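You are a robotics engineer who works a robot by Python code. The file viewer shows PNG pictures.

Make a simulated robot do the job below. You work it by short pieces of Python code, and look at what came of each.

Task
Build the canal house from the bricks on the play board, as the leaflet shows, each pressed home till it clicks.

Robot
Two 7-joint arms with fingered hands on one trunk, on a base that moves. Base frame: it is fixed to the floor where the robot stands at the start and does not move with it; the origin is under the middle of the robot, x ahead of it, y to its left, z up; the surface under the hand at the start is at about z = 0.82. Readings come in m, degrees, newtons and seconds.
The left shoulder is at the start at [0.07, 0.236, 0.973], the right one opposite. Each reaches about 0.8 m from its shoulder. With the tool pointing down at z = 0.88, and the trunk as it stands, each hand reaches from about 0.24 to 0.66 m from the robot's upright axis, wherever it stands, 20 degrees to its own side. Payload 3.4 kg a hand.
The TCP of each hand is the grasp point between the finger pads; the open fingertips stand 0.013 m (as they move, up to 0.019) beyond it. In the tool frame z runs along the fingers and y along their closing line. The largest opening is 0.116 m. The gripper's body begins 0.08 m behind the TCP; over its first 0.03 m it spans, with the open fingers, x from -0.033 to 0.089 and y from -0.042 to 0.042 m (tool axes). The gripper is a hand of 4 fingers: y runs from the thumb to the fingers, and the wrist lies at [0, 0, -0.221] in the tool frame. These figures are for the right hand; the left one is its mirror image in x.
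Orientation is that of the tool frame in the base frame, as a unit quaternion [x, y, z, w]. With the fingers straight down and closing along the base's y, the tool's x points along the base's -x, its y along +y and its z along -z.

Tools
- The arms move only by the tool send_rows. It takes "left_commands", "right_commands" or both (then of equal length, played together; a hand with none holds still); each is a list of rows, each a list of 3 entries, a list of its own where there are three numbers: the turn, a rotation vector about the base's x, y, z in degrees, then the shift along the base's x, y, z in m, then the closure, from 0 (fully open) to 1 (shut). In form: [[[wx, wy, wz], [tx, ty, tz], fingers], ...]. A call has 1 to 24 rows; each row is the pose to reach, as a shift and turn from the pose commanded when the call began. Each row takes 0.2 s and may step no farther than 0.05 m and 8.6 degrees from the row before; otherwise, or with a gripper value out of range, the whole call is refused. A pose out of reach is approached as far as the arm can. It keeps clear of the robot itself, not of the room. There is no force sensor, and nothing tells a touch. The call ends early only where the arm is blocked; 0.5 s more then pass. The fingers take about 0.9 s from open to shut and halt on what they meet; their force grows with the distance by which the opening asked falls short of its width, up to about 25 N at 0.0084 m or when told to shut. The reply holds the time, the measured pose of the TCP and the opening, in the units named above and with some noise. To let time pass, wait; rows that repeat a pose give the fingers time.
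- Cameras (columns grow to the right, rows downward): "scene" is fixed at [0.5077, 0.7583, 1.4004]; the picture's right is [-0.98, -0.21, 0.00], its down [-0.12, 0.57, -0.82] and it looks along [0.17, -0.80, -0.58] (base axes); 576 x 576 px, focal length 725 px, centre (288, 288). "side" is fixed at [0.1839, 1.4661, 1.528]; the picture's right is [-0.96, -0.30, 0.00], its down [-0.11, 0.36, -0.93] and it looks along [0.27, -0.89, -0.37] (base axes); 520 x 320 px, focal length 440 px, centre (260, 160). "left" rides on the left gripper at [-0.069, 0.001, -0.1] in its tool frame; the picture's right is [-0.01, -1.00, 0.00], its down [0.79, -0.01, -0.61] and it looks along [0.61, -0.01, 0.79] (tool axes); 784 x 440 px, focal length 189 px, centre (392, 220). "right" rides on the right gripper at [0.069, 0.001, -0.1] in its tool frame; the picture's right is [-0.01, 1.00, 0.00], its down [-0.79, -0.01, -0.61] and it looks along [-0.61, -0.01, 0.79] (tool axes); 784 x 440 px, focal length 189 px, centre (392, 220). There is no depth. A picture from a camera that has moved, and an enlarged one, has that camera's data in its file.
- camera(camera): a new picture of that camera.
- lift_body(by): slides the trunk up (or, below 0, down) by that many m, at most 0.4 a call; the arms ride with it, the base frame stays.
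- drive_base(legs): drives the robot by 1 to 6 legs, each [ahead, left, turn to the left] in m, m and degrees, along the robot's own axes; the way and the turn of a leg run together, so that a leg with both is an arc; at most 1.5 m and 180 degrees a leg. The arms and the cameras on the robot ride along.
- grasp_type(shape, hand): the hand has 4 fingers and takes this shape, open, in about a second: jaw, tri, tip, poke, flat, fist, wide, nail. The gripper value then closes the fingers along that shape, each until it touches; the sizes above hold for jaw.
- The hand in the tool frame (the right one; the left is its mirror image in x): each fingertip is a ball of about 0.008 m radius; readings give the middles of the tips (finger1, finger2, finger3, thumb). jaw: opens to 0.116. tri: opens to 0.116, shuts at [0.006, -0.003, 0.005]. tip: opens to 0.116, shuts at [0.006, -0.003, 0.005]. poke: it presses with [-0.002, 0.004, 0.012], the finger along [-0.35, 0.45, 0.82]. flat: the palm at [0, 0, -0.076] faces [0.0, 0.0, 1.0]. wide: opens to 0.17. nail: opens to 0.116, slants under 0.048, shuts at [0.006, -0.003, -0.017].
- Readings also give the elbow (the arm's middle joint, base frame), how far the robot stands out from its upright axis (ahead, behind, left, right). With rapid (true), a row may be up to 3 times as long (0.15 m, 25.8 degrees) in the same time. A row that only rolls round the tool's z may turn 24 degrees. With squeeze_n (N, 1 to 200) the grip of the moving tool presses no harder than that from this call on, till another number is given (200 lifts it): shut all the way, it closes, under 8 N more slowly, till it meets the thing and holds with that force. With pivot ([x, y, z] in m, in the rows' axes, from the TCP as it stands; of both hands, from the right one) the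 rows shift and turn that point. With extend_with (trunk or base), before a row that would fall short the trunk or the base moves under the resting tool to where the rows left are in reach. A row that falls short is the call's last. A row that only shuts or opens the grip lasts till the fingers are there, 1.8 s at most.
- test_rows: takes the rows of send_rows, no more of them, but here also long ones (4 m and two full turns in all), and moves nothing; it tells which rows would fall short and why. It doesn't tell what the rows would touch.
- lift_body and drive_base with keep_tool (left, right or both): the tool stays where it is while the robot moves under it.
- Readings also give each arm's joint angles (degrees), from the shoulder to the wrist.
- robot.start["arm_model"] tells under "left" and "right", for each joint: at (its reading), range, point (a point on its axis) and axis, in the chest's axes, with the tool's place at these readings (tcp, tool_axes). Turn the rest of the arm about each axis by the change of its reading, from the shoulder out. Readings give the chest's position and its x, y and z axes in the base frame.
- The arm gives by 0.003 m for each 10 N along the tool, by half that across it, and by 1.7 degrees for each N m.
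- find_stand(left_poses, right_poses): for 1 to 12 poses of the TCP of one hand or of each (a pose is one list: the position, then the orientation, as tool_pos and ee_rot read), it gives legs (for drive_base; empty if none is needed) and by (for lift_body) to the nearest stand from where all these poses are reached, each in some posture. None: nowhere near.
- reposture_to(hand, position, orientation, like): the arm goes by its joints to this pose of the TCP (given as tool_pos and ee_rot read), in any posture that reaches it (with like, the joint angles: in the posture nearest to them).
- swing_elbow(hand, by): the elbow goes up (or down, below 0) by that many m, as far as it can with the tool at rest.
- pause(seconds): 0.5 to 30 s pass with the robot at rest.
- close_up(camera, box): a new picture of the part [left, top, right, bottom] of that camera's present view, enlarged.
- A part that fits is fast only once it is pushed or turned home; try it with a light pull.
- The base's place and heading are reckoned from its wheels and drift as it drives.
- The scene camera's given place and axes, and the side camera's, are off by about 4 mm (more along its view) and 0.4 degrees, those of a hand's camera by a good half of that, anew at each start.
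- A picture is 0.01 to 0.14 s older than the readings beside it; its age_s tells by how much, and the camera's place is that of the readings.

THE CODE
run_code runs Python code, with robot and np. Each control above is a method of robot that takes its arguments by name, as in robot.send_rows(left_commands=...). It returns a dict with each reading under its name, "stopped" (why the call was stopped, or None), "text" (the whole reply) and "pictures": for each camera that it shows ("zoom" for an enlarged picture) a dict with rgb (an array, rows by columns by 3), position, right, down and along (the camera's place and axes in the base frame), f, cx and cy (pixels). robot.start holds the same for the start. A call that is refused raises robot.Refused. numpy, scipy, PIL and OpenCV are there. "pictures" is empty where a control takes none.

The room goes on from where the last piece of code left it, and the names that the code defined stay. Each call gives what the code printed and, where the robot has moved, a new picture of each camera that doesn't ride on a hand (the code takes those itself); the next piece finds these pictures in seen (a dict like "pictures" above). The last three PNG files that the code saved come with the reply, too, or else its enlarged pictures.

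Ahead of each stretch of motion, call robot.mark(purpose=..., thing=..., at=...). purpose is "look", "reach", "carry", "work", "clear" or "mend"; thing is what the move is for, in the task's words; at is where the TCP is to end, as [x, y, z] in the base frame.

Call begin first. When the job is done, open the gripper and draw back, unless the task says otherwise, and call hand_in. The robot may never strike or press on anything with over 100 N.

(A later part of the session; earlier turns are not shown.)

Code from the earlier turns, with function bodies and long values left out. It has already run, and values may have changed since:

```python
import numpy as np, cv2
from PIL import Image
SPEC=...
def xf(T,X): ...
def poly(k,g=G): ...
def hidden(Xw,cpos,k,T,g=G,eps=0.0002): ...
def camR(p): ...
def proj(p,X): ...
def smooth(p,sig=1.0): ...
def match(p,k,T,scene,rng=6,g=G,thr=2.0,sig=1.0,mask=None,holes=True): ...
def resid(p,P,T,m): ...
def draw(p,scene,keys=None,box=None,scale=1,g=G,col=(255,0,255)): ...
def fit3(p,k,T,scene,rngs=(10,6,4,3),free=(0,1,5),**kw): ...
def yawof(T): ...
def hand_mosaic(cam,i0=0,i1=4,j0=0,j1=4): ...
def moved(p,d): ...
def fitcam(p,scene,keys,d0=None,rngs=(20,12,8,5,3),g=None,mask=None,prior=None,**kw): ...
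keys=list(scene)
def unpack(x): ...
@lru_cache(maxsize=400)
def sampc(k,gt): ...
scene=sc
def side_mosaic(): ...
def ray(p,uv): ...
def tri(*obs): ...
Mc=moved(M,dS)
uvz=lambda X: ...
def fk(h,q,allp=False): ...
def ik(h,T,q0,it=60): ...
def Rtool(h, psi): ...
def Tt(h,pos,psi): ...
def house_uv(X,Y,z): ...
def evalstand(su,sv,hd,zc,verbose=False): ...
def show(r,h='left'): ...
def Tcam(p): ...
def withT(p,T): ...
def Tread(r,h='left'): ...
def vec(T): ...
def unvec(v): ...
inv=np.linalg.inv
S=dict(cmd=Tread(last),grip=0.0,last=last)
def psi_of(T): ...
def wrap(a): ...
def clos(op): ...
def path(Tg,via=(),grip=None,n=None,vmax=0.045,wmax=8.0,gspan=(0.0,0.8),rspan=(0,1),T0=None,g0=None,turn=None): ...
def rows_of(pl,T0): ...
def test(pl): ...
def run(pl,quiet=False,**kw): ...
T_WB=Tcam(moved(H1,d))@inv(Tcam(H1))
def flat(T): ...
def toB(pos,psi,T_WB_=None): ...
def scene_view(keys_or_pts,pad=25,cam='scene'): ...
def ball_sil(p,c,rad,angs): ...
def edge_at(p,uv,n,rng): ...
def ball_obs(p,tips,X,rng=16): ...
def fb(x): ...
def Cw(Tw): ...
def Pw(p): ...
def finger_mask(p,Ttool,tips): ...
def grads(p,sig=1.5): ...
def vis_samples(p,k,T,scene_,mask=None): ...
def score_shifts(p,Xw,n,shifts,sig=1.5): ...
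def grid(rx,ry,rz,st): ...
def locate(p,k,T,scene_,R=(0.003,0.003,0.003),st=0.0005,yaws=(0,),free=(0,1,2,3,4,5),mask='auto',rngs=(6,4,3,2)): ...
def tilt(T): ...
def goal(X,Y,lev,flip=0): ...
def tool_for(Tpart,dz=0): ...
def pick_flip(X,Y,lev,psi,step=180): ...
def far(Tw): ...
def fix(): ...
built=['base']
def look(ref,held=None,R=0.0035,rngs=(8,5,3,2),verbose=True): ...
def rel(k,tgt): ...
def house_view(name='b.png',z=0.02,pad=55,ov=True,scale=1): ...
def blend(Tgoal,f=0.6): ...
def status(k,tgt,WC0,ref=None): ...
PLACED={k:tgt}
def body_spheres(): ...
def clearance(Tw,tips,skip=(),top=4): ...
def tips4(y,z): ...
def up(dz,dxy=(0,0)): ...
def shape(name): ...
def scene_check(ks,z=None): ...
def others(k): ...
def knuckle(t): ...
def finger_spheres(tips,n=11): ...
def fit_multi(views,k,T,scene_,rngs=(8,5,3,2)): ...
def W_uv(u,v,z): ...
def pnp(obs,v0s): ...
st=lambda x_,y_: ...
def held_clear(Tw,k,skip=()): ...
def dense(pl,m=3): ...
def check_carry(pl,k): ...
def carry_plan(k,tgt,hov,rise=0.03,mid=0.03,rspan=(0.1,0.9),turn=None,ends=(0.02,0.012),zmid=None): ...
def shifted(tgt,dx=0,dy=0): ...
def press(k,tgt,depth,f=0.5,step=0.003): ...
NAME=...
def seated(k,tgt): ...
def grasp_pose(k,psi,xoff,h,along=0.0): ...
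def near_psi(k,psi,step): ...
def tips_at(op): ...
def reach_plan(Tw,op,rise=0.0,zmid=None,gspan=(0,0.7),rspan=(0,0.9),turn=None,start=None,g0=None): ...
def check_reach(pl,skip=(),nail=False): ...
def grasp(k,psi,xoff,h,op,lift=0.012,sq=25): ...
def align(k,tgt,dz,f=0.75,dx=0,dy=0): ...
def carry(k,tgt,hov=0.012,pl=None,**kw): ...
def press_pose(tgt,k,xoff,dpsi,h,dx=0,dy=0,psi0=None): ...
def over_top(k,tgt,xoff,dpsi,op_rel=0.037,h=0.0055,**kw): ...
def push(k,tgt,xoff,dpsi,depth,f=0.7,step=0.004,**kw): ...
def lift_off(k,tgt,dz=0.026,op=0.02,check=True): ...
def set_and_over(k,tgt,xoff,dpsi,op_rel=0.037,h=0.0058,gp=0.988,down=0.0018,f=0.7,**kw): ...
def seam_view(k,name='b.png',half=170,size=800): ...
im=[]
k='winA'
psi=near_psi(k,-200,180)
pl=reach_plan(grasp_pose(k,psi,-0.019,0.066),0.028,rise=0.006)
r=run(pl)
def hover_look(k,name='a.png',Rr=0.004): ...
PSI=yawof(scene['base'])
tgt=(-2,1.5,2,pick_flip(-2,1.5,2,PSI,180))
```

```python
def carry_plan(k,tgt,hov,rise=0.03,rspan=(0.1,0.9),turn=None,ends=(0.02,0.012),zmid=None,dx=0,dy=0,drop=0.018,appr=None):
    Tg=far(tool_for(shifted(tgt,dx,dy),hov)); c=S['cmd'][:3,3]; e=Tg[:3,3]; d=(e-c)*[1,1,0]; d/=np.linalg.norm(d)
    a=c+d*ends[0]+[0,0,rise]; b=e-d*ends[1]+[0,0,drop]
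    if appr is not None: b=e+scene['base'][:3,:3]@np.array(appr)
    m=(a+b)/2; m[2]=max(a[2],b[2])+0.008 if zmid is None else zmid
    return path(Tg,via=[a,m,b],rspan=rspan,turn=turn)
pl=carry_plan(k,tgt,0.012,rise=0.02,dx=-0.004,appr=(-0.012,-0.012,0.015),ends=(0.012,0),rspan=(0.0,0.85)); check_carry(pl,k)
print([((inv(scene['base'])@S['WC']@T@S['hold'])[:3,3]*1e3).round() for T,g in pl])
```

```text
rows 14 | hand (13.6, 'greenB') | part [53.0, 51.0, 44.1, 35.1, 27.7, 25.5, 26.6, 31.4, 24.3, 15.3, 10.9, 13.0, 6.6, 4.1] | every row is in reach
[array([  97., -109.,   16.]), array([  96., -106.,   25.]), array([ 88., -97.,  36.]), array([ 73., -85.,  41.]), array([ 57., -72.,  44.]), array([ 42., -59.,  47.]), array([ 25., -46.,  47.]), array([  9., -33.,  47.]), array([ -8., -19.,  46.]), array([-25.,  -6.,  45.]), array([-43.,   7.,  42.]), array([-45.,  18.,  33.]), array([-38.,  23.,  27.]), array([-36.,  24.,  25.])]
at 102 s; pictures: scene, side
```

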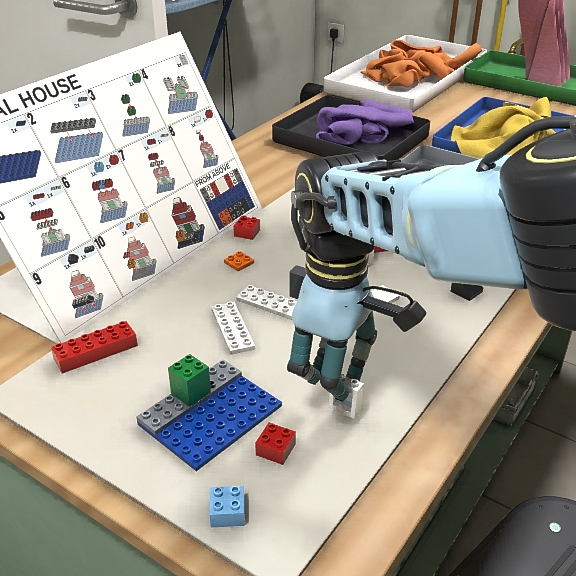

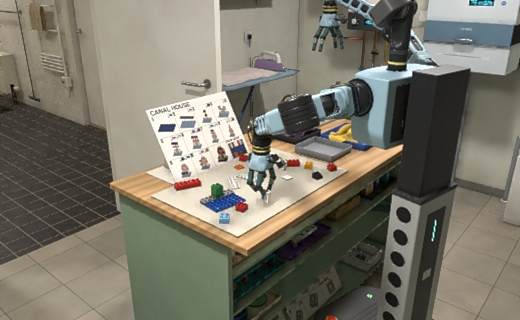

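```python
pl=carry_plan(k,tgt,0.012,rise=0.025,dx=-0.005,appr=(-0.014,-0.018,0.026),ends=(0.012,0),rspan=(0.0,0.85)); check_carry(pl,k)
p=carry(k,tgt,pl=pl)
p=align(k,tgt,0.0056,f=0.8,dx=-0.0002); seam_view(k,half=220)
```

```text
rows 14 | hand (14.5, 'greenB') | part [53.2, 51.7, 47.0, 39.7, 34.9, 34.8, 36.1, 37.0, 28.1, 18.2, 19.7, 13.8, 7.5, 5.1] | every row is in reach
t 105.4 n 14 pos [0.751, 0.2562, 0.8888] meas-cmd [-1.3  1.8  0.3  0.1  0.1 -0.1] open 0.0105 q [ 77. 100. -94.  96.  90. -70.  -0.] chestz 1.1966
look: shift mm [ 0.21  0.41 -0.77] deg [ 0.22  0.18 -0.03] err 0.41 1306 W [0.755  0.2524 0.8896] -120.53 W-read [ 0.8 -0.1 -0.7]
held: moved in hand [-0.56 -0.07 -0.61] hold [-19.32  -0.55  37.04] err 0.24 166
rel [-4.97 -0.57 11.83 -0.12 -0.43 -0.25]
rel [-1.05  0.36  6.    0.74  0.17 -0.58] hold [-19.   -0.1  37.4]
at 106 s; pictures: scene, side, a.png, b.png
```

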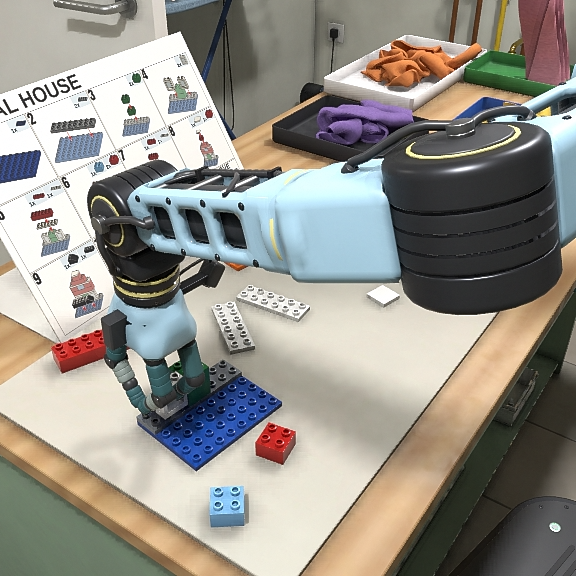

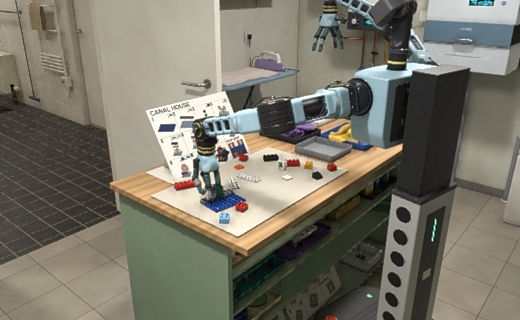

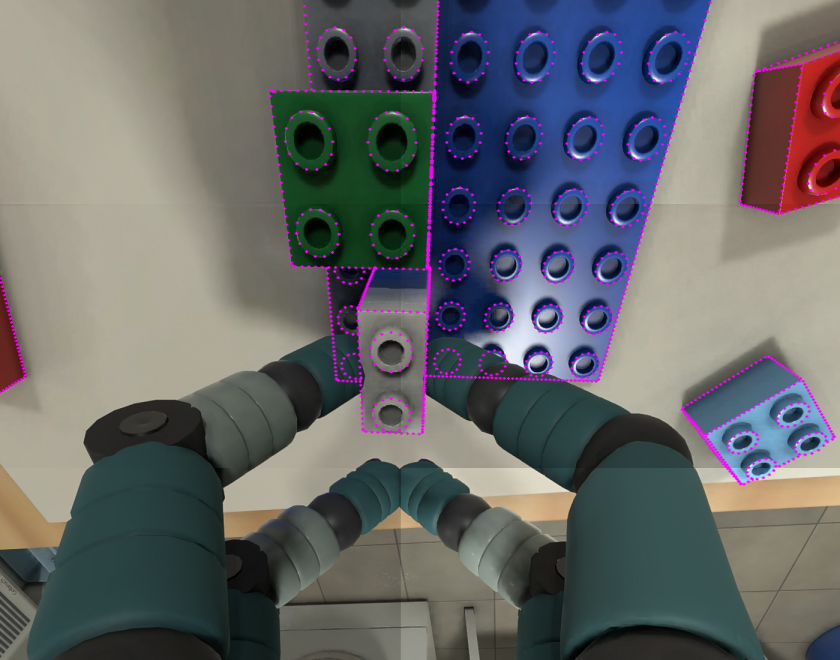

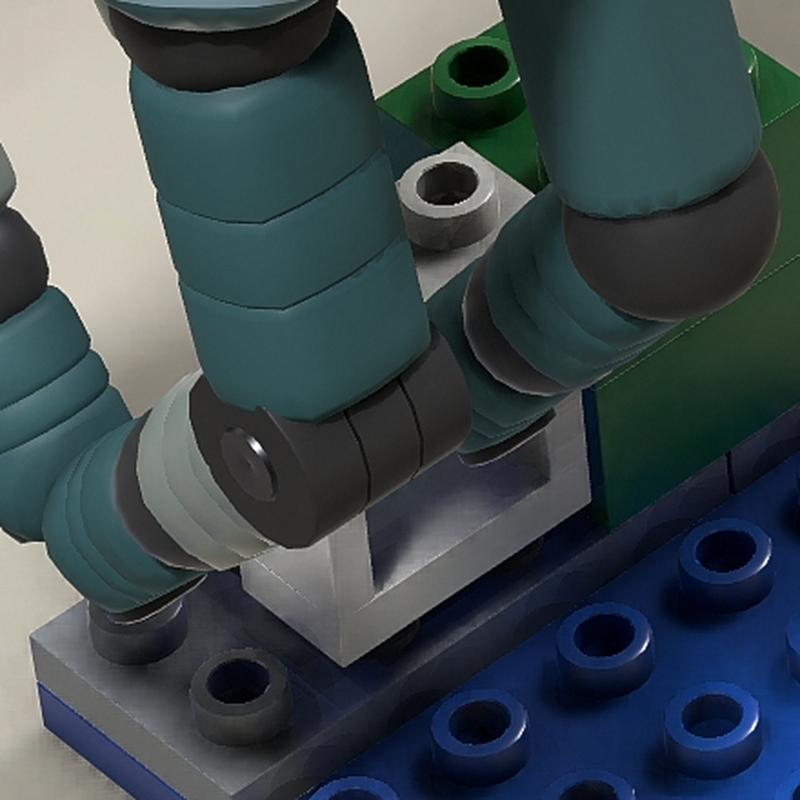

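```python
def enter(k,tgt,down,f=0.85):
    S['WCfree']=S['WC'].copy(); g=S['grip']
    Td=blend(Cw(tool_for(goal(*tgt),down)),f); z0=S['cmd'][2,3]; pl=[]
    for s in (0.2,0.6,1.0):
        T=Td.copy(); T[2,3]=z0+(Td[2,3]-z0)*s; pl.append((T,g))
    run(pl,quiet=True); return status(k,tgt,S['WCfree'])
p=enter(k,tgt,0.0005); seam_view(k,half=220)
```

```text
rel [ 0.34 -0.08  3.51 -1.07  0.11  0.02] give [ 0.3 -0.7  2.3] hold [-19.   -0.7  36.6] tips [[-0.019, 0.0148, 0.004], [0.0182, 0.0063, 0.0021], [0.0194, -0.0066, 0.0016], [-0.0179, -0.0116, 0.0046]]
at 107 s; pictures: scene, side, b.png
```

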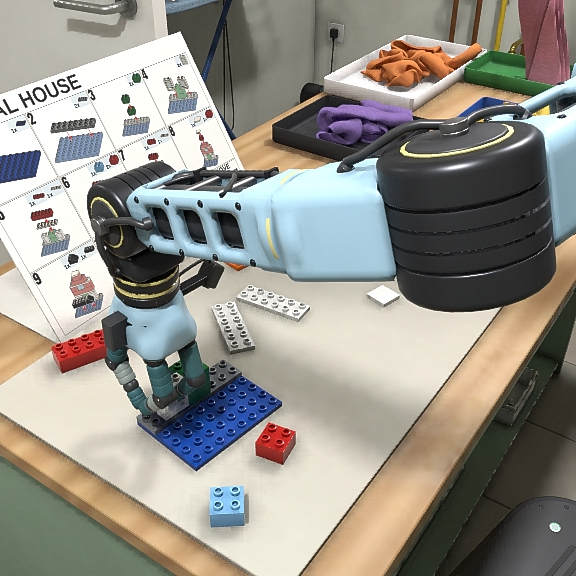

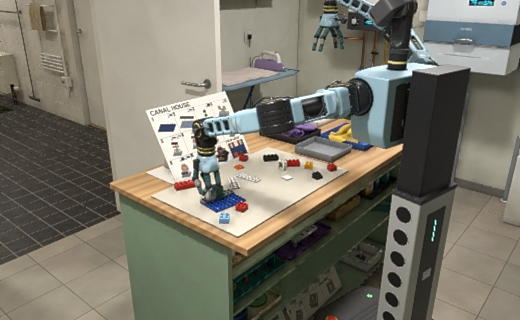

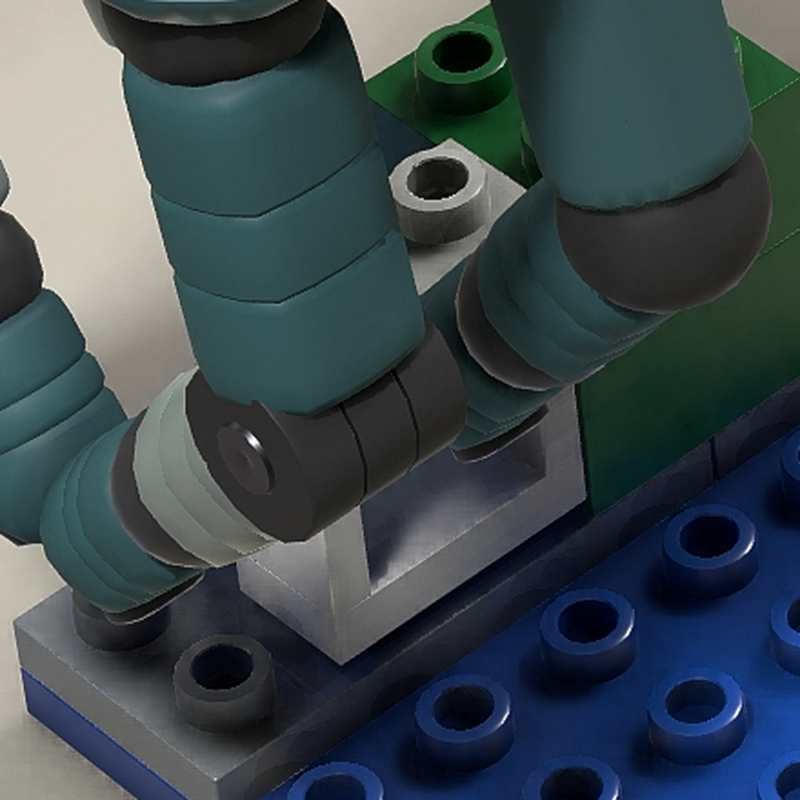

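```python
robot.mark(purpose='work',thing='press the window home',at=[float(v) for v in up(-0.003)[:3,3]])
run([(up(-0.002*i),S['grip']) for i in (1,2,3)],quiet=True); p=status(k,tgt,S['WCfree']); seam_view(k,half=220)
```

```text
rel [ 0.05 -0.73  0.07 -1.07  0.03 -0.1 ] give [ 0.2 -0.7  3.9] hold [-18.6  -1.4  35.7] tips [[-0.0185, 0.0146, 0.004], [0.0182, 0.0063, 0.0021], [0.0194, -0.0066, 0.0016], [-0.0179, -0.0116, 0.0046]]
at 108 s; pictures: scene, side, b.png
```

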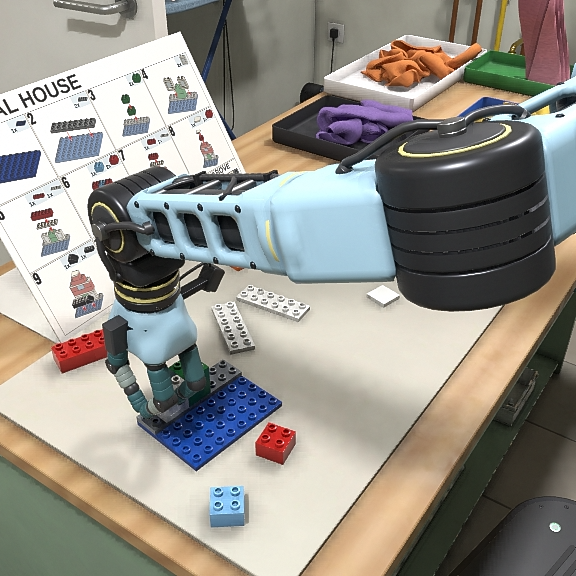

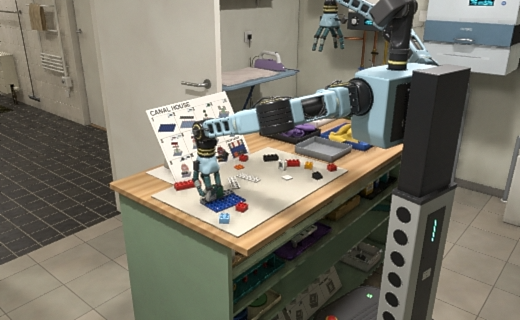

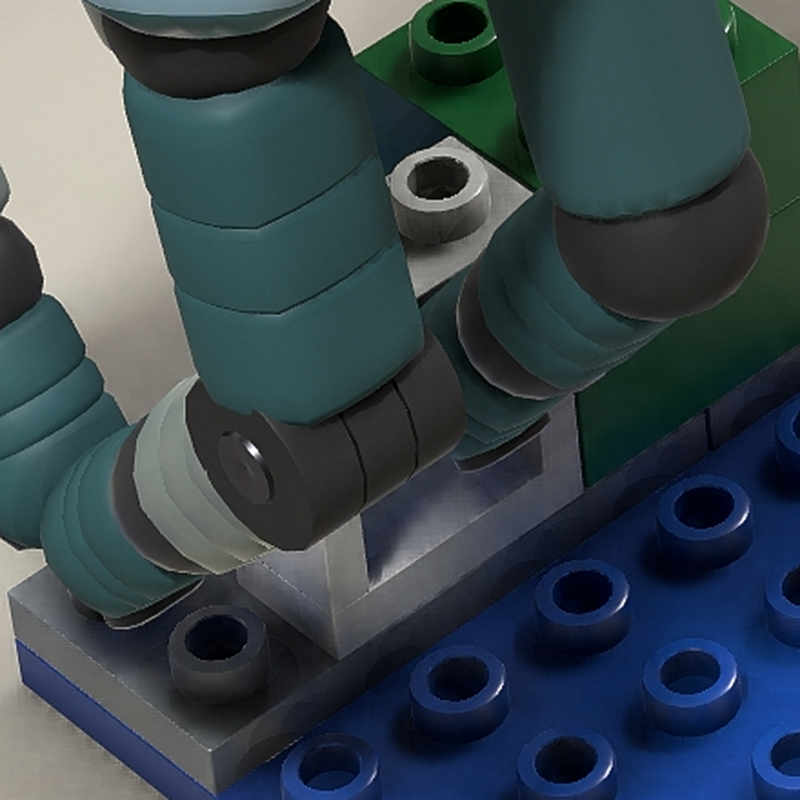

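```python
g=S['grip']; T0=S['cmd'].copy()
robot.mark(purpose='work',thing='try the window with a light pull',at=[float(v) for v in up(0.009)[:3,3]])
run([(up(-0.0025),g),(up(0.002),g),(up(0.0065),g),(up(0.0095),g)],quiet=True)
p=status(k,tgt,S['WCfree'])
Sv=scene_view(np.array([scene['base'][:3,3]]),pad=80); smooth(Sv); grads(Sv); Sv['mask']=finger_mask(Sv,T_WB@Tread(S['last']),S['last']['left_fingertips'])
Image.fromarray(draw(Sv,scene,keys=['base'],scale=0.8)).save('b.png')
print('tool z by reading vs by the model',(T_WB@Tread(S['last']))[2,3],S['W'][2,3], tilt(S['W']@np.diag([1,-1,-1,1.])))
```

```text
rel [ 4.51 -1.44  7.25 -0.09 -1.57  2.32] give [-1.2 -3.1 -1.6] hold [-20.2  -2.2  32.5] tips [[-0.0196, 0.0103, 0.0033], [0.0193, 0.0068, 0.0033], [0.0191, -0.0077, 0.0033], [-0.0183, -0.0091, 0.0039]]
tool z by reading vs by the model 0.8825771267492887 0.8804777248498002 [-2.048  -2.9931]
at 109 s; pictures: scene, side, b.png
```

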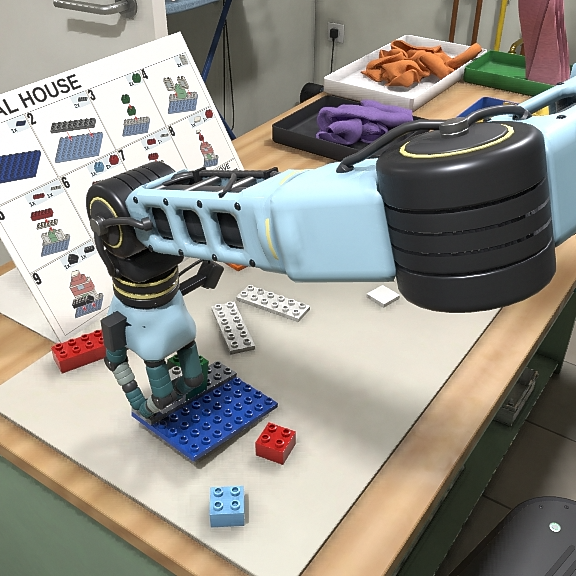

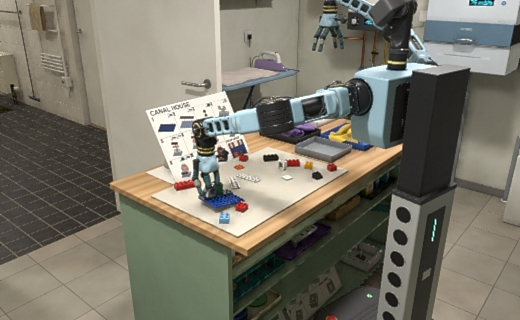

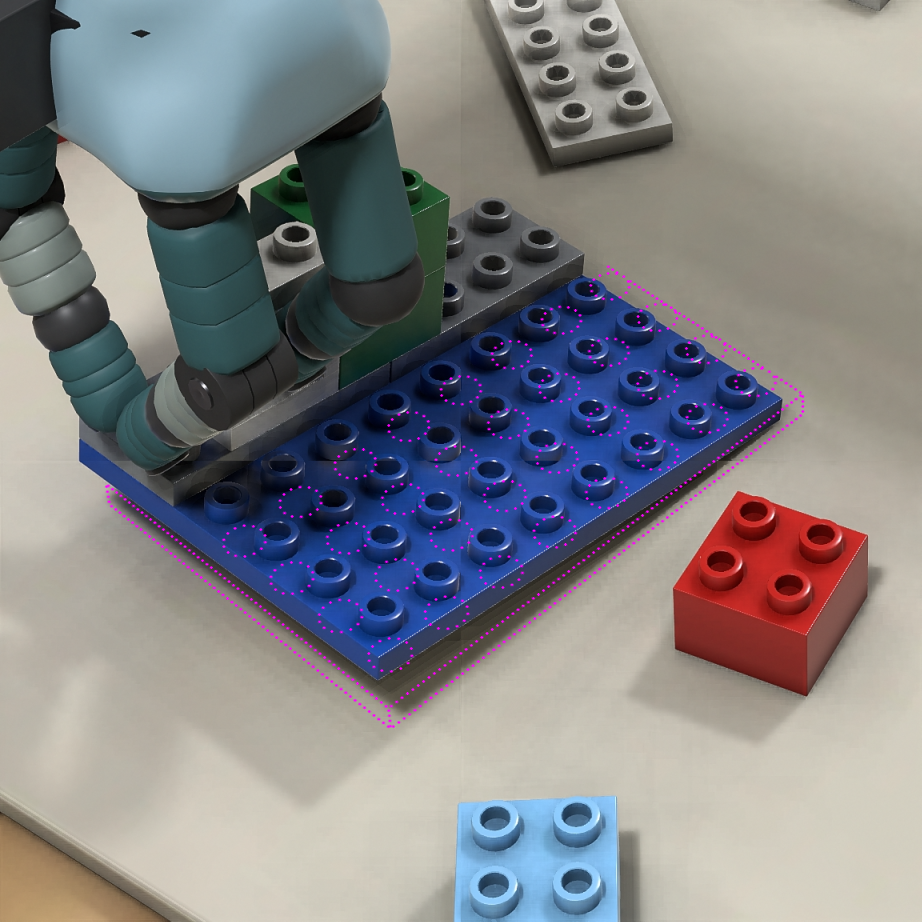

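```python
seated(k,tgt)
robot.mark(purpose='clear',thing='window',at=[float(v) for v in up(0.022)[:3,3]])
run([(up(-0.004),g),(up(-0.008),g),(up(-0.0085),clos(0.028)),(up(-0.0085),clos(0.028)),(up(0.006),clos(0.028)),(up(0.022),clos(0.028))])
def scene_check(ks,Rr=0.008,yaws=(0,-1.5,1.5,-3,3)):
    pts=np.array([xf(scene['base'],np.array([[x_,y_,0]]))[0] for x_ in(-0.064,0.064) for y_ in(-0.048,0.048)]+[scene[q][:3,3]+[0,0,SPEC[q][2]*0.0064] for q in built])
    Sv=scene_view(pts,pad=8); smooth(Sv); grads(Sv)
    Sv['mask']=finger_mask(Sv,T_WB@Tread(S['last']),S['last']['left_fingertips'])
    T,e,n=locate(Sv,'base',scene['base'],scene,R=(Rr,Rr,0),yaws=yaws,free=(0,1,5))
    print('base moved',vec(inv(scene['base'])@T)[[0,1,5]].round(2),round(e,2),n)
    scene['base']=T
    for q in PLACED: scene[q]=goal(*PLACED[q])
    for q in ks:
        T,e,n=locate(Sv,q,scene[q],scene,R=(0,0,0.004),st=0.00025,free=(2,))
        print(' ',q,'height over seat mm',round((T[2,3]-scene[q][2,3])*1e3,2),'err',round(e,2),n)
    return Sv
Sv=scene_check(['winA','greenA','greenB','grayA','grayB'],Rr=0.012,yaws=np.arange(-7.5,7.6,1.5)); Image.fromarray(draw(Sv,scene,keys=[],scale=0.8)).save('b.png')
p=look(built); fix()
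```

```text
t 111.7 n 6 pos [0.7464, 0.2511, 0.9042] meas-cmd [-3.7  1.   1.8  0.  -0.2 -0.2] open 0.0282 q [ 77. 101. -90.  98.  90. -73.   2.] chestz 1.1928
base moved [-3.09 -0.58  1.06] 0.23 1228
  winA height over seat mm 0.23 err 0.2 70
  greenA height over seat mm 0.39 err 0.38 66
  greenB height over seat mm 0.25 err 0.25 48
  grayA height over seat mm 0.07 err 0.48 206
  grayB height over seat mm 0.16 err 0.21 221
look: shift mm [ 2.51  0.62 -2.3 ] deg [ 0.13  0.03 -0.  ] err 0.35 1576 W [0.752  0.2483 0.9035] -120.04 W-read [ 2.5  0.8 -2.2]
at 112 s; pictures: scene, side, b.png
```

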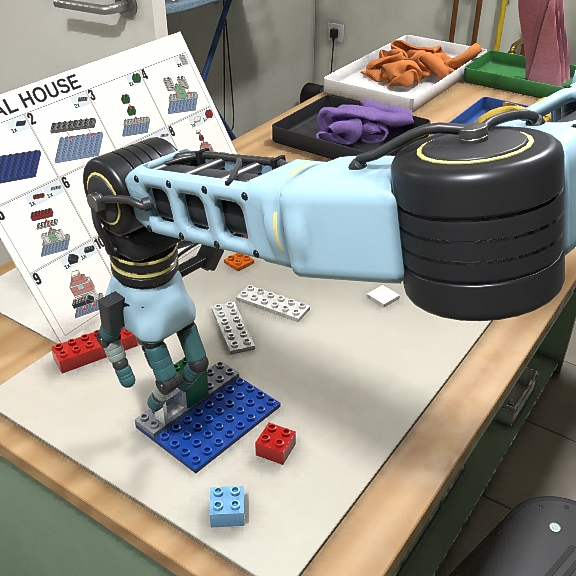

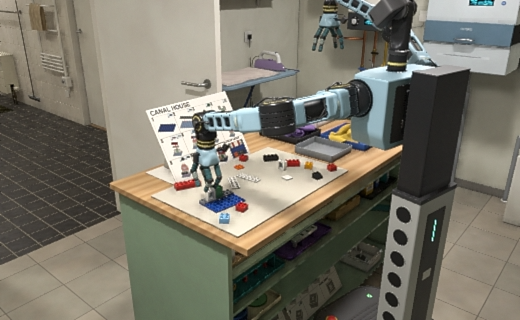

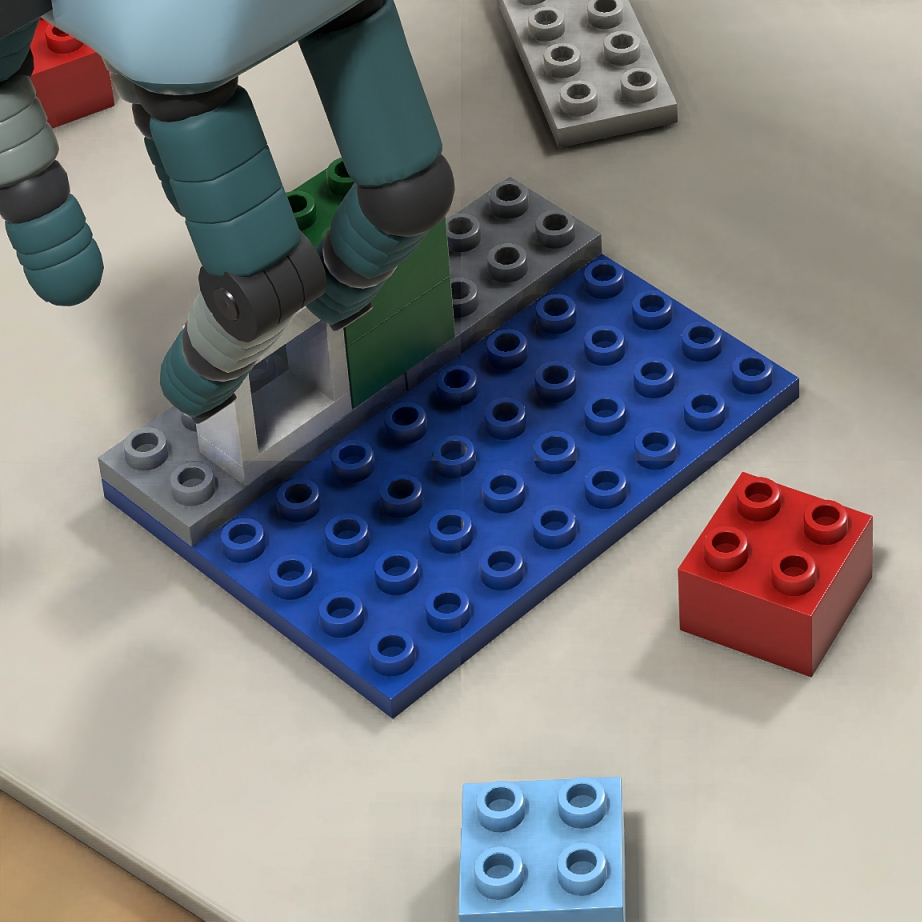

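```python
k='winB'; psi=near_psi(k,-200,180); print(psi,clearance(grasp_pose(k,psi,0.019,0.0383),tips_at(0.028),skip=[k]))
pl=reach_plan(grasp_pose(k,psi,0.019,0.066),0.028,rise=0.015); check_reach(pl)
robot.mark(purpose='reach',thing=NAME[k],at=[float(v) for v in pl[-1][0][:3,3]-[0,0,0.027]])
r=run(pl); print(r['left_fingertips'])
p=hover_look(k)
```

```text
-210.57483612782036 [(8.7, 'red4'), (29.2, 'tile'), (43.2, 'yellow'), (75.3, 'black4')]
rows 15 | hand (17.3, 'greenB') at 0 | every row is in reach
t 115.8 n 15 pos [0.5689, -0.1164, 0.8934] meas-cmd [-3.   0.1  0.5 -0.1 -0.2  0.1] open 0.0282 q [ 77.  48. -91. 116.  78. -85. -18.] chestz 1.1957
[[-0.0191, 0.0229, 0.0046], [0.019, 0.0223, 0.004], [0.0193, -0.0223, 0.0049], [-0.0196, -0.0219, 0.0053]]
look: shift mm [ 2.24 -3.96  0.2 ] deg [-0.05 -0.12  0.29] err 0.34 2768 W [ 0.5715 -0.1196  0.8944] 149.45 W-read [ 2.7 -1.1 -0.4]
winB moved [ 0.07 -0.09 -0.  ] err 0.29 174 in tool [16.4 -2.1 66.5]
at 116 s; pictures: scene, side, a.png
```

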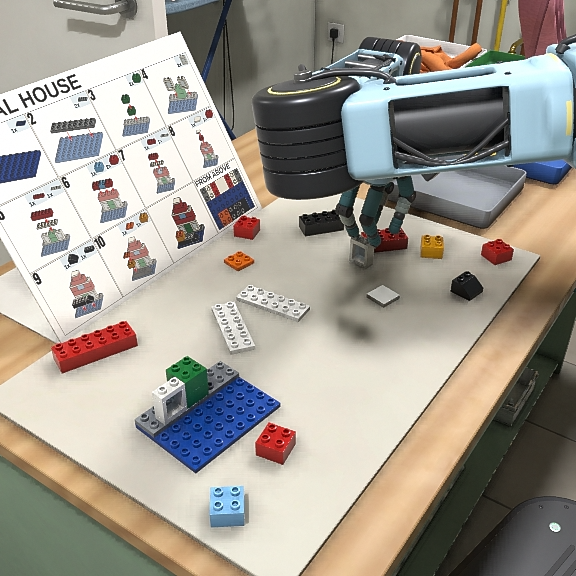

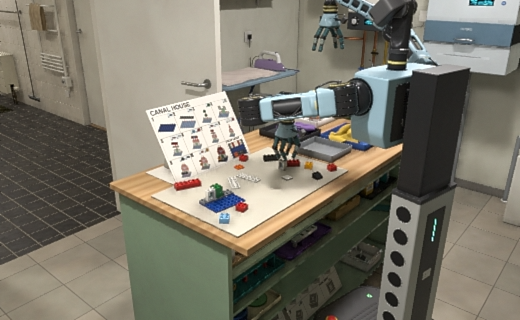

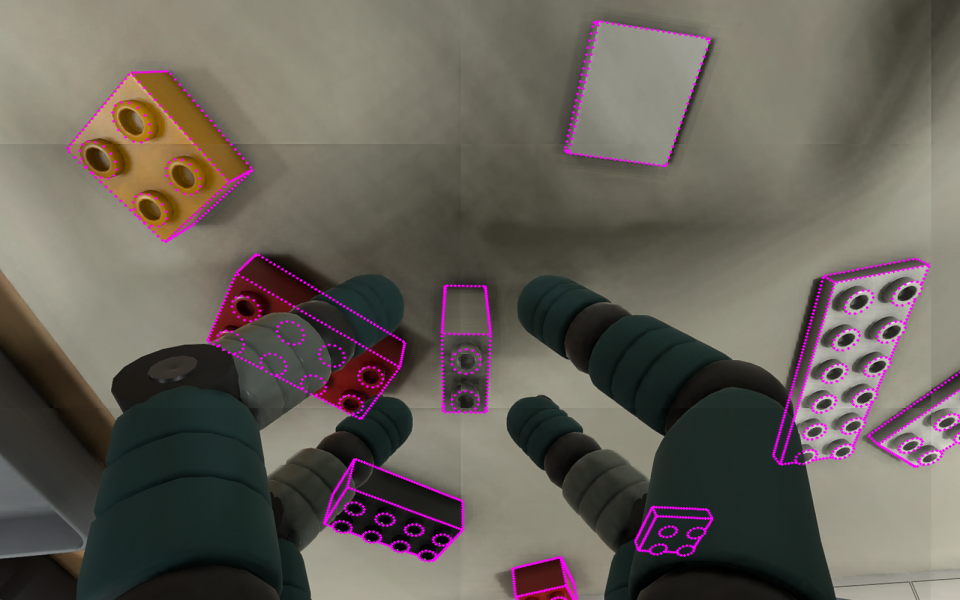

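```python
p=grasp(k,psi,0.019,0.039,0.007)
PSI=yawof(scene['base'])
tgt=(2,1.5,2,pick_flip(2,1.5,2,PSI,180))
pl=carry_plan(k,tgt,0.012,rise=0.025,dx=0.005,appr=(0.018,-0.003,0.016),ends=(0.015,0),rspan=(0.05,0.85)); check_carry(pl,k)
```

```text
t 118.6 n 1 pos [0.569, -0.1137, 0.8661] meas-cmd [-1.9 -0.2  0.6 -0.1  0.2  0.1] open 0.0101 q [ 74.  48. -92. 114.  75. -82. -19.] chestz 1.1957
[[-0.0186, 0.005, 0.0007], [0.0191, 0.013, 0.0038], [0.0187, -0.0119, 0.004], [-0.0192, -0.0069, 0.0022]]
t 119.5 n 2 pos [0.568, -0.1147, 0.8796] meas-cmd [-2.9 -1.2  2.1 -0.1  0.2  0.1] open 0.01 q [ 75.  48. -91. 115.  76. -83. -18.] chestz 1.1957
[[-0.0188, 0.0048, 0.0023], [0.0191, 0.013, 0.0038], [0.0193, -0.012, 0.0038], [-0.0192, -0.0069, 0.0022]]
look: shift mm [ 3.1   1.   -1.46] deg [-0.14  0.33  0.03] err 0.32 2624 W [ 0.5705 -0.116   0.8792] 149.46 W-read [ 2.5  0.8 -1.7]
held: moved in hand [-0.25 -0.23  0.  ] hold [18.75 -0.23 39.  ] err 0.34 99
height 12.2 tilt [ 0.94 -0.45]
rows 17 | hand (14.2, 'greenB') | part [17.6, 21.9, 38.2, 51.7, 50.4, 45.1, 36.9, 37.4, 37.4, 40.6, 35.9, 35.7, 26.2, 23.3, 12.9, 6.7, 5.4] | every row is in reach
at 119 s; pictures: scene, side, a.png
```

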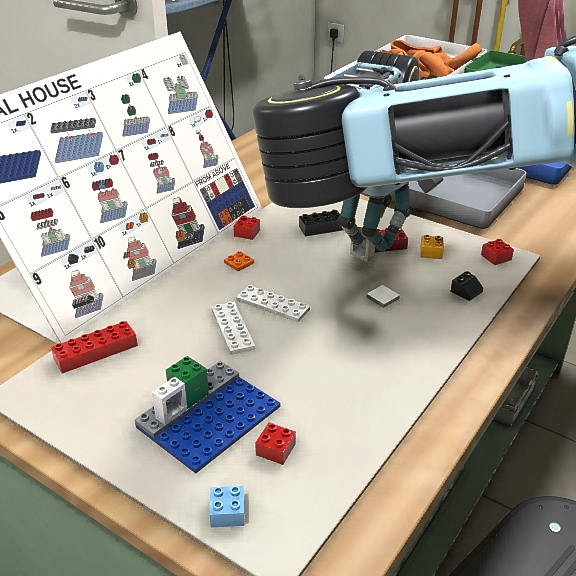

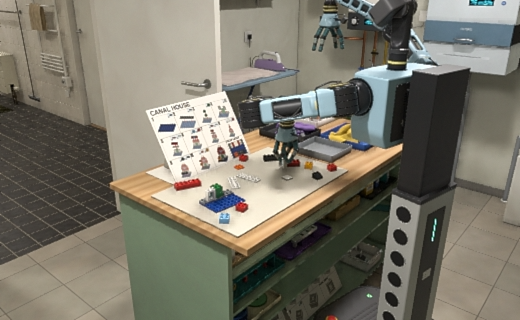

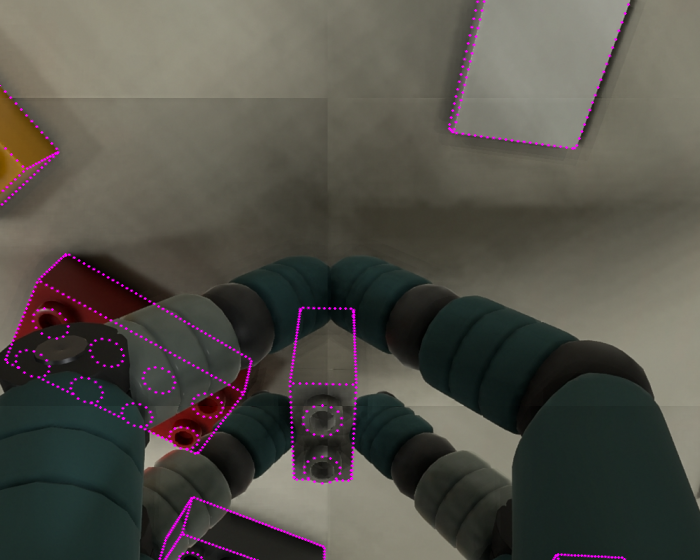

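```python
def fuse(k,tgt,p,name='b.png'):
    pts=np.array([xf(scene['base'],np.array([[x_,y_,0]]))[0] for x_ in(-0.064,0.064) for y_ in(-0.048,0.048)]+[scene[k][:3,3]+[0,0,SPEC[k][2]*0.0064]])
    Sv=scene_view(pts,pad=6); smooth(Sv); grads(Sv); mk=finger_mask(Sv,S['W'],S['last']['left_fingertips']); Sv['mask']=mk
    Tb,e,n=locate(Sv,'base',scene['base'],scene,R=(0.003,0.003,0),free=(0,1,5)); db=vec(inv(scene['base'])@Tb)[[0,1,5]].round(2)
    Sv=withT(Sv,scene['base']@inv(Tb)@Tcam(Sv))
    T,e,n=fit_multi([(Sv,mk),(p,p['mask'])],k,scene[k],{q:v for q,v in scene.items() if q!=k},rngs=(6,4,3,2))
    scene[k]=T; S['hold']=inv(S['W'])@T; print('fused rel',rel(k,tgt),round(e,2),n,'base in scene view',db)
    c=proj(Sv,T[:3,3]+[0,0,SPEC[k][2]*0.0032])[0]
    Image.fromarray(draw(Sv,scene,keys=[k],box=[c[0]-220,c[1]-200,c[0]+220,c[1]+200],scale=1.8)).save(name)
p=carry(k,tgt,pl=pl); fuse(k,tgt,p)
p=align(k,tgt,0.0056,f=0.9,dx=0.0002); fuse(k,tgt,p)
```

```text
t 123.4 n 17 pos [0.698, 0.1624, 0.8918] meas-cmd [-1.7  1.   1.8 -0.1  0.2  0.2] open 0.0093 q [ 69.  97. -84. 113.  86. -74.  22.] chestz 1.1917
look: shift mm [ 1.92  0.11 -1.29] deg [ 0.13 -0.    0.06] err 0.21 700 W [0.7022 0.1595 0.8921] -119.23 W-read [ 1.9  0.4 -1.2]
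held: moved in hand [-1.41  0.99 -1.05] hold [17.34  0.75 37.95] err 0.3 106
rel [ 4.74  0.45 13.31  1.5  -0.67  0.17]
fused rel [ 3.54  0.5  12.19  1.52 -0.3  -0.08] 0.27 [118, 105] base in scene view [-0.02 -0.    0.  ]
rel [ 1.91  0.23  7.09  0.54 -0.28  0.24] hold [17.4  0.9 38.1]
fused rel [ 0.77  0.24  6.07  0.54  0.1  -0.12] 0.3 [102, 103] base in scene view [-0.02 -0.   -0.  ]
at 124 s; pictures: scene, side, a.png, b.png
```

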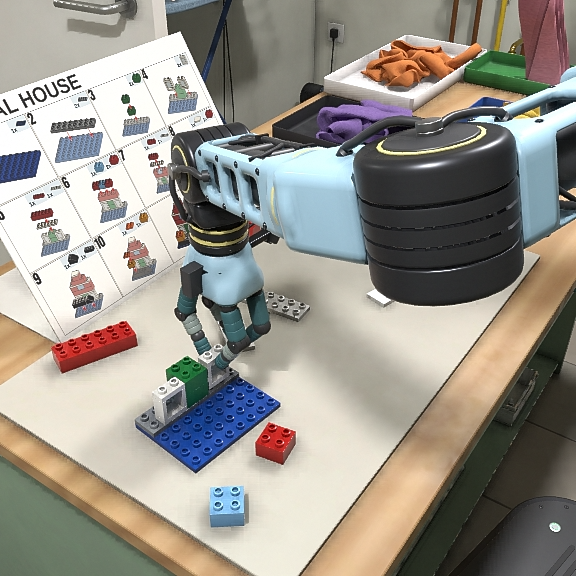

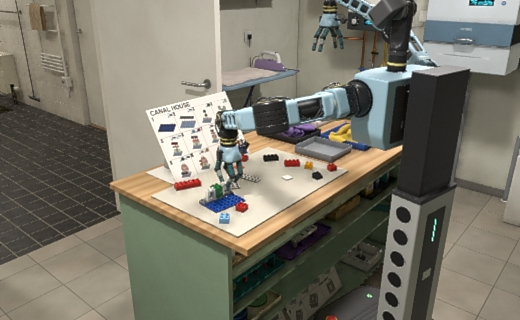

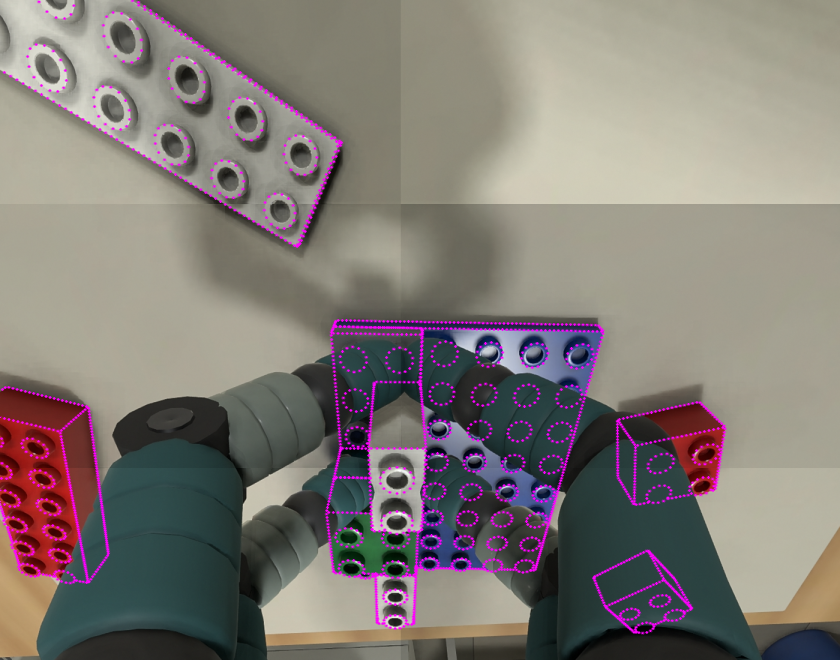

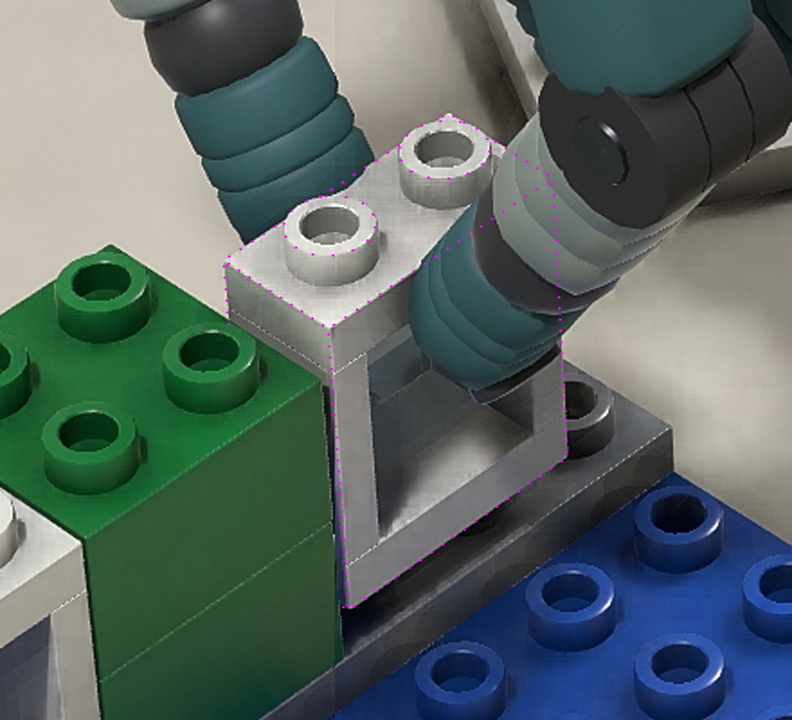

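```python
def hold_press(k,tgt,depth,f=0.7,step=0.0028):
    S['WCfree']=S['WC'].copy(); g=S['grip']
    Td=blend(Cw(tool_for(goal(*tgt),-depth)),f); z0=S['cmd'][2,3]; zs=[z0-0.001]
    n=int(np.ceil((zs[0]-Td[2,3])/step)); zs+=list(np.linspace(zs[0],Td[2,3],n+1)[1:]); pl=[]
    for z_ in zs:
        T=Td.copy(); T[2,3]=z_; pl.append((T,g))
    robot.mark(purpose='work',thing='press the '+NAME[k]+' home',at=[float(v) for v in Td[:3,3]+[0,0,depth]])
    run(pl,quiet=True); return status(k,tgt,S['WCfree'])
p=hold_press(k,tgt,0.0075); fuse(k,tgt,p)
```

```text
rel [ 1.19  0.24  1.    0.28 -0.38  0.08] give [0.1 0.4 3.8] hold [17.   1.2 34.6] tips [[-0.019, 0.006, 0.0007], [0.0191, 0.013, 0.0038], [0.0189, -0.0116, 0.0034], [-0.0192, -0.0069, 0.0022]]
fused rel [ 0.05  0.17  0.05  0.16 -0.02 -0.16] 0.31 [97, 106] base in scene view [-0.03 -0.01  0.  ]
at 126 s; pictures: scene, side, b.png
```

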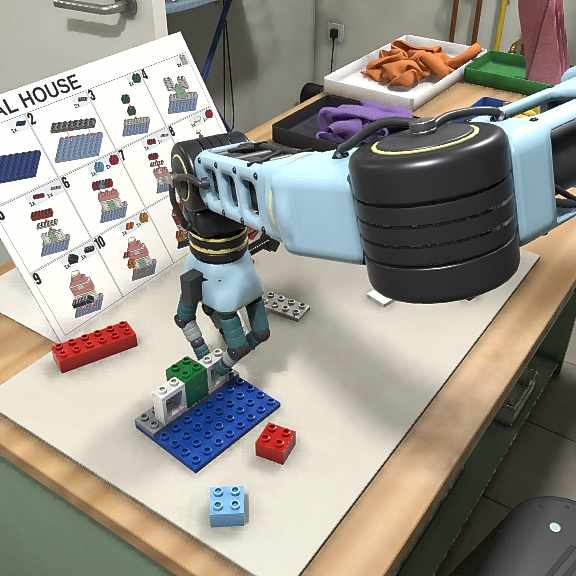

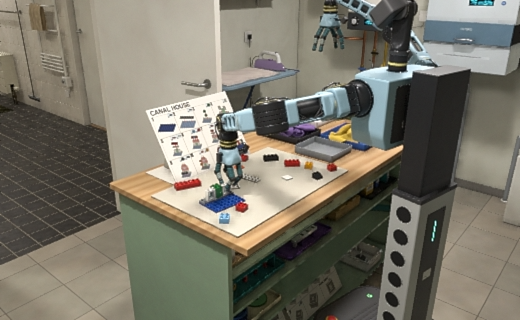

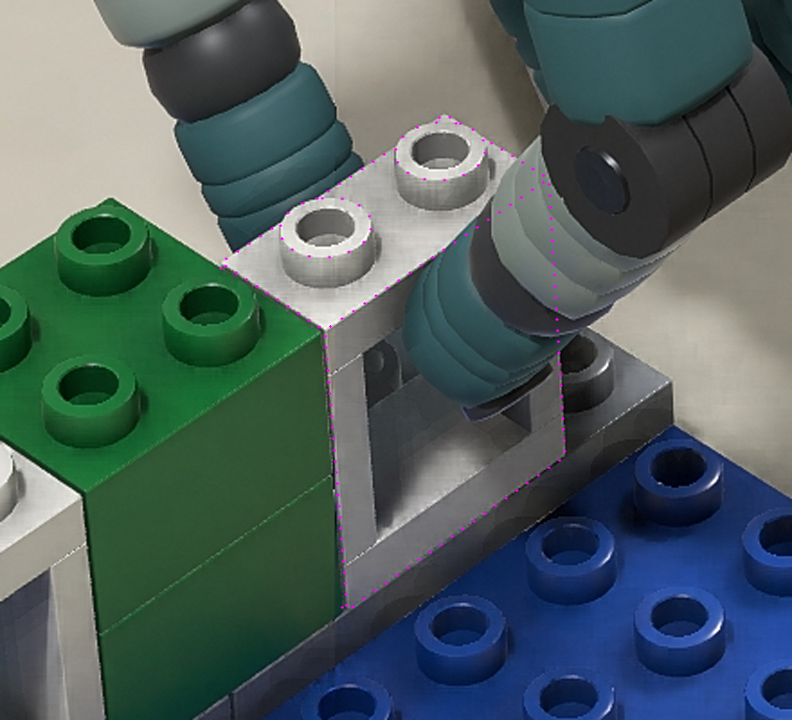

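```python
seated(k,tgt); g=S['grip']
robot.mark(purpose='clear',thing='second window',at=[float(v) for v in up(0.04)[:3,3]])
run([(up(0.003),g),(up(0.004),clos(0.028)),(up(0.014),clos(0.045)),(up(0.03),clos(0.07)),(up(0.04),clos(0.095))])
shape('nail')
Sv=scene_check(['winA','winB','greenB']); Image.fromarray(draw(Sv,scene,keys=[],scale=0.8)).save('b.png')
p=look(built); fix()
for k2 in ('whiteA','whiteB'):
    for a in (0,180):
        psi=near_psi(k2,-120+a,180); print(k2,round(psi),clearance(grasp_pose(k2,psi,0,-0.005),tips4(0.0255,-0.0153),skip=[k2]))
```

```text
t 127.6 n 5 pos [0.6993, 0.1653, 0.9123] meas-cmd [-2.6  1.2  2.4  0.2  0.2  0. ] open 0.0945 q [ 70.  96. -81. 112.  88. -79.  21.] chestz 1.1913
nail 128.5 None [[-0.019, 0.0659, 0.0049], [0.0194, 0.0656, 0.0054], [0.0184, -0.0663, 0.005], [-0.0182, -0.0668, 0.0054]]
base moved [ 3.11  0.   -0.7 ] 0.23 1187
  winA height over seat mm 0.07 err 0.33 206
  winB height over seat mm 0.13 err 0.27 178
  greenB height over seat mm 0.16 err 0.22 225
look: shift mm [-0.57 -0.17 -0.23] deg [ 0.24  0.24 -0.1 ] err 0.24 1855 W [0.7033 0.1622 0.9123] -119.23 W-read [ 1.6  0.2 -1.3]
whiteA -59 [(11.9, 'whiteB'), (40.3, 'grayB'), (40.9, 'base'), (57.5, 'red6')]
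whiteA 121 [(11.9, 'whiteB'), (40.3, 'grayB'), (40.9, 'base'), (45.0, 'winB')]
whiteB -198 [(7.4, 'whiteA'), (56.8, 'orange'), (74.5, 'grayB'), (77.3, 'base')]
whiteB -18 [(7.4, 'whiteA'), (56.8, 'orange'), (74.5, 'grayB'), (77.3, 'base')]
at 128 s; pictures: scene, side, b.png
```

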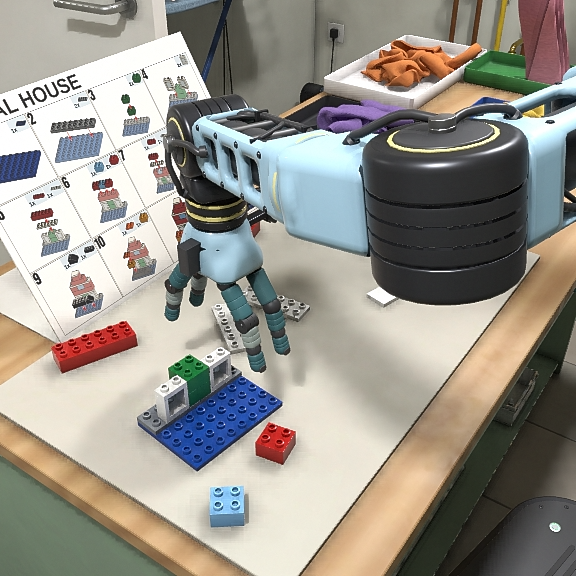

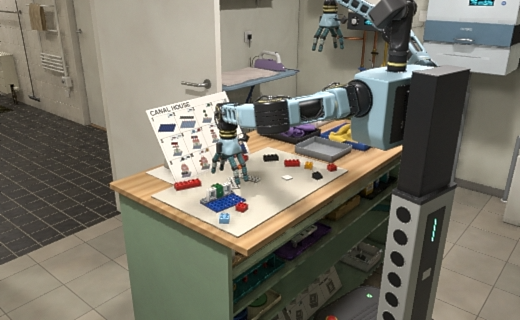

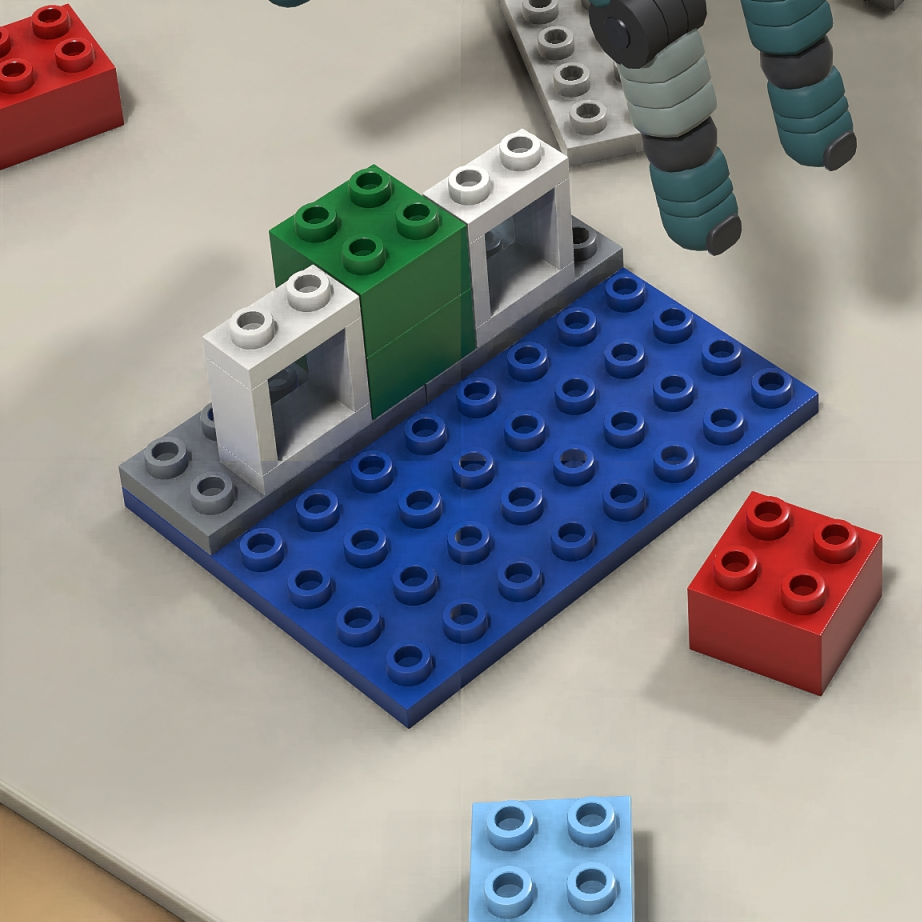

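```python
k='whiteA'; psi=near_psi(k,-59,180)
pl=reach_plan(grasp_pose(k,psi,0,0.018),0.042,gspan=(0,0.75)); check_reach(pl,nail=True)
robot.mark(purpose='reach',thing=NAME[k],at=[float(v) for v in pl[-1][0][:3,3]-[0,0,0.024]])
r=run(pl,squeeze_n=10); print(r['left_fingertips'])
p=hover_look(k)
```

```text
rows 10 | hand (20.2, 'whiteA') at 9 | every row is in reach
t 131.0 n 10 pos [0.7231, 0.067, 0.8453] meas-cmd [-2.6  2.3  1.7 -0.1  0.3  0.1] open 0.0424 q [ 64.  75. -81. 100.  80. -75.  92.] chestz 1.1913
[[-0.0193, 0.0257, -0.0148], [0.0187, 0.0256, -0.015], [0.0185, -0.0256, -0.0152], [-0.0199, -0.0261, -0.0157]]
look: shift mm [0.83 0.63 0.25] deg [-0.13  0.06  0.03] err 0.34 1884 W [0.7266 0.0631 0.8459] -59.03 W-read [ 2.  -0.5 -0.8]
whiteA moved [-0.12  0.02 -0.04] err 0.36 505 in tool [-0.3 -0.6 17.9]
at 131 s; pictures: scene, side, a.png
```

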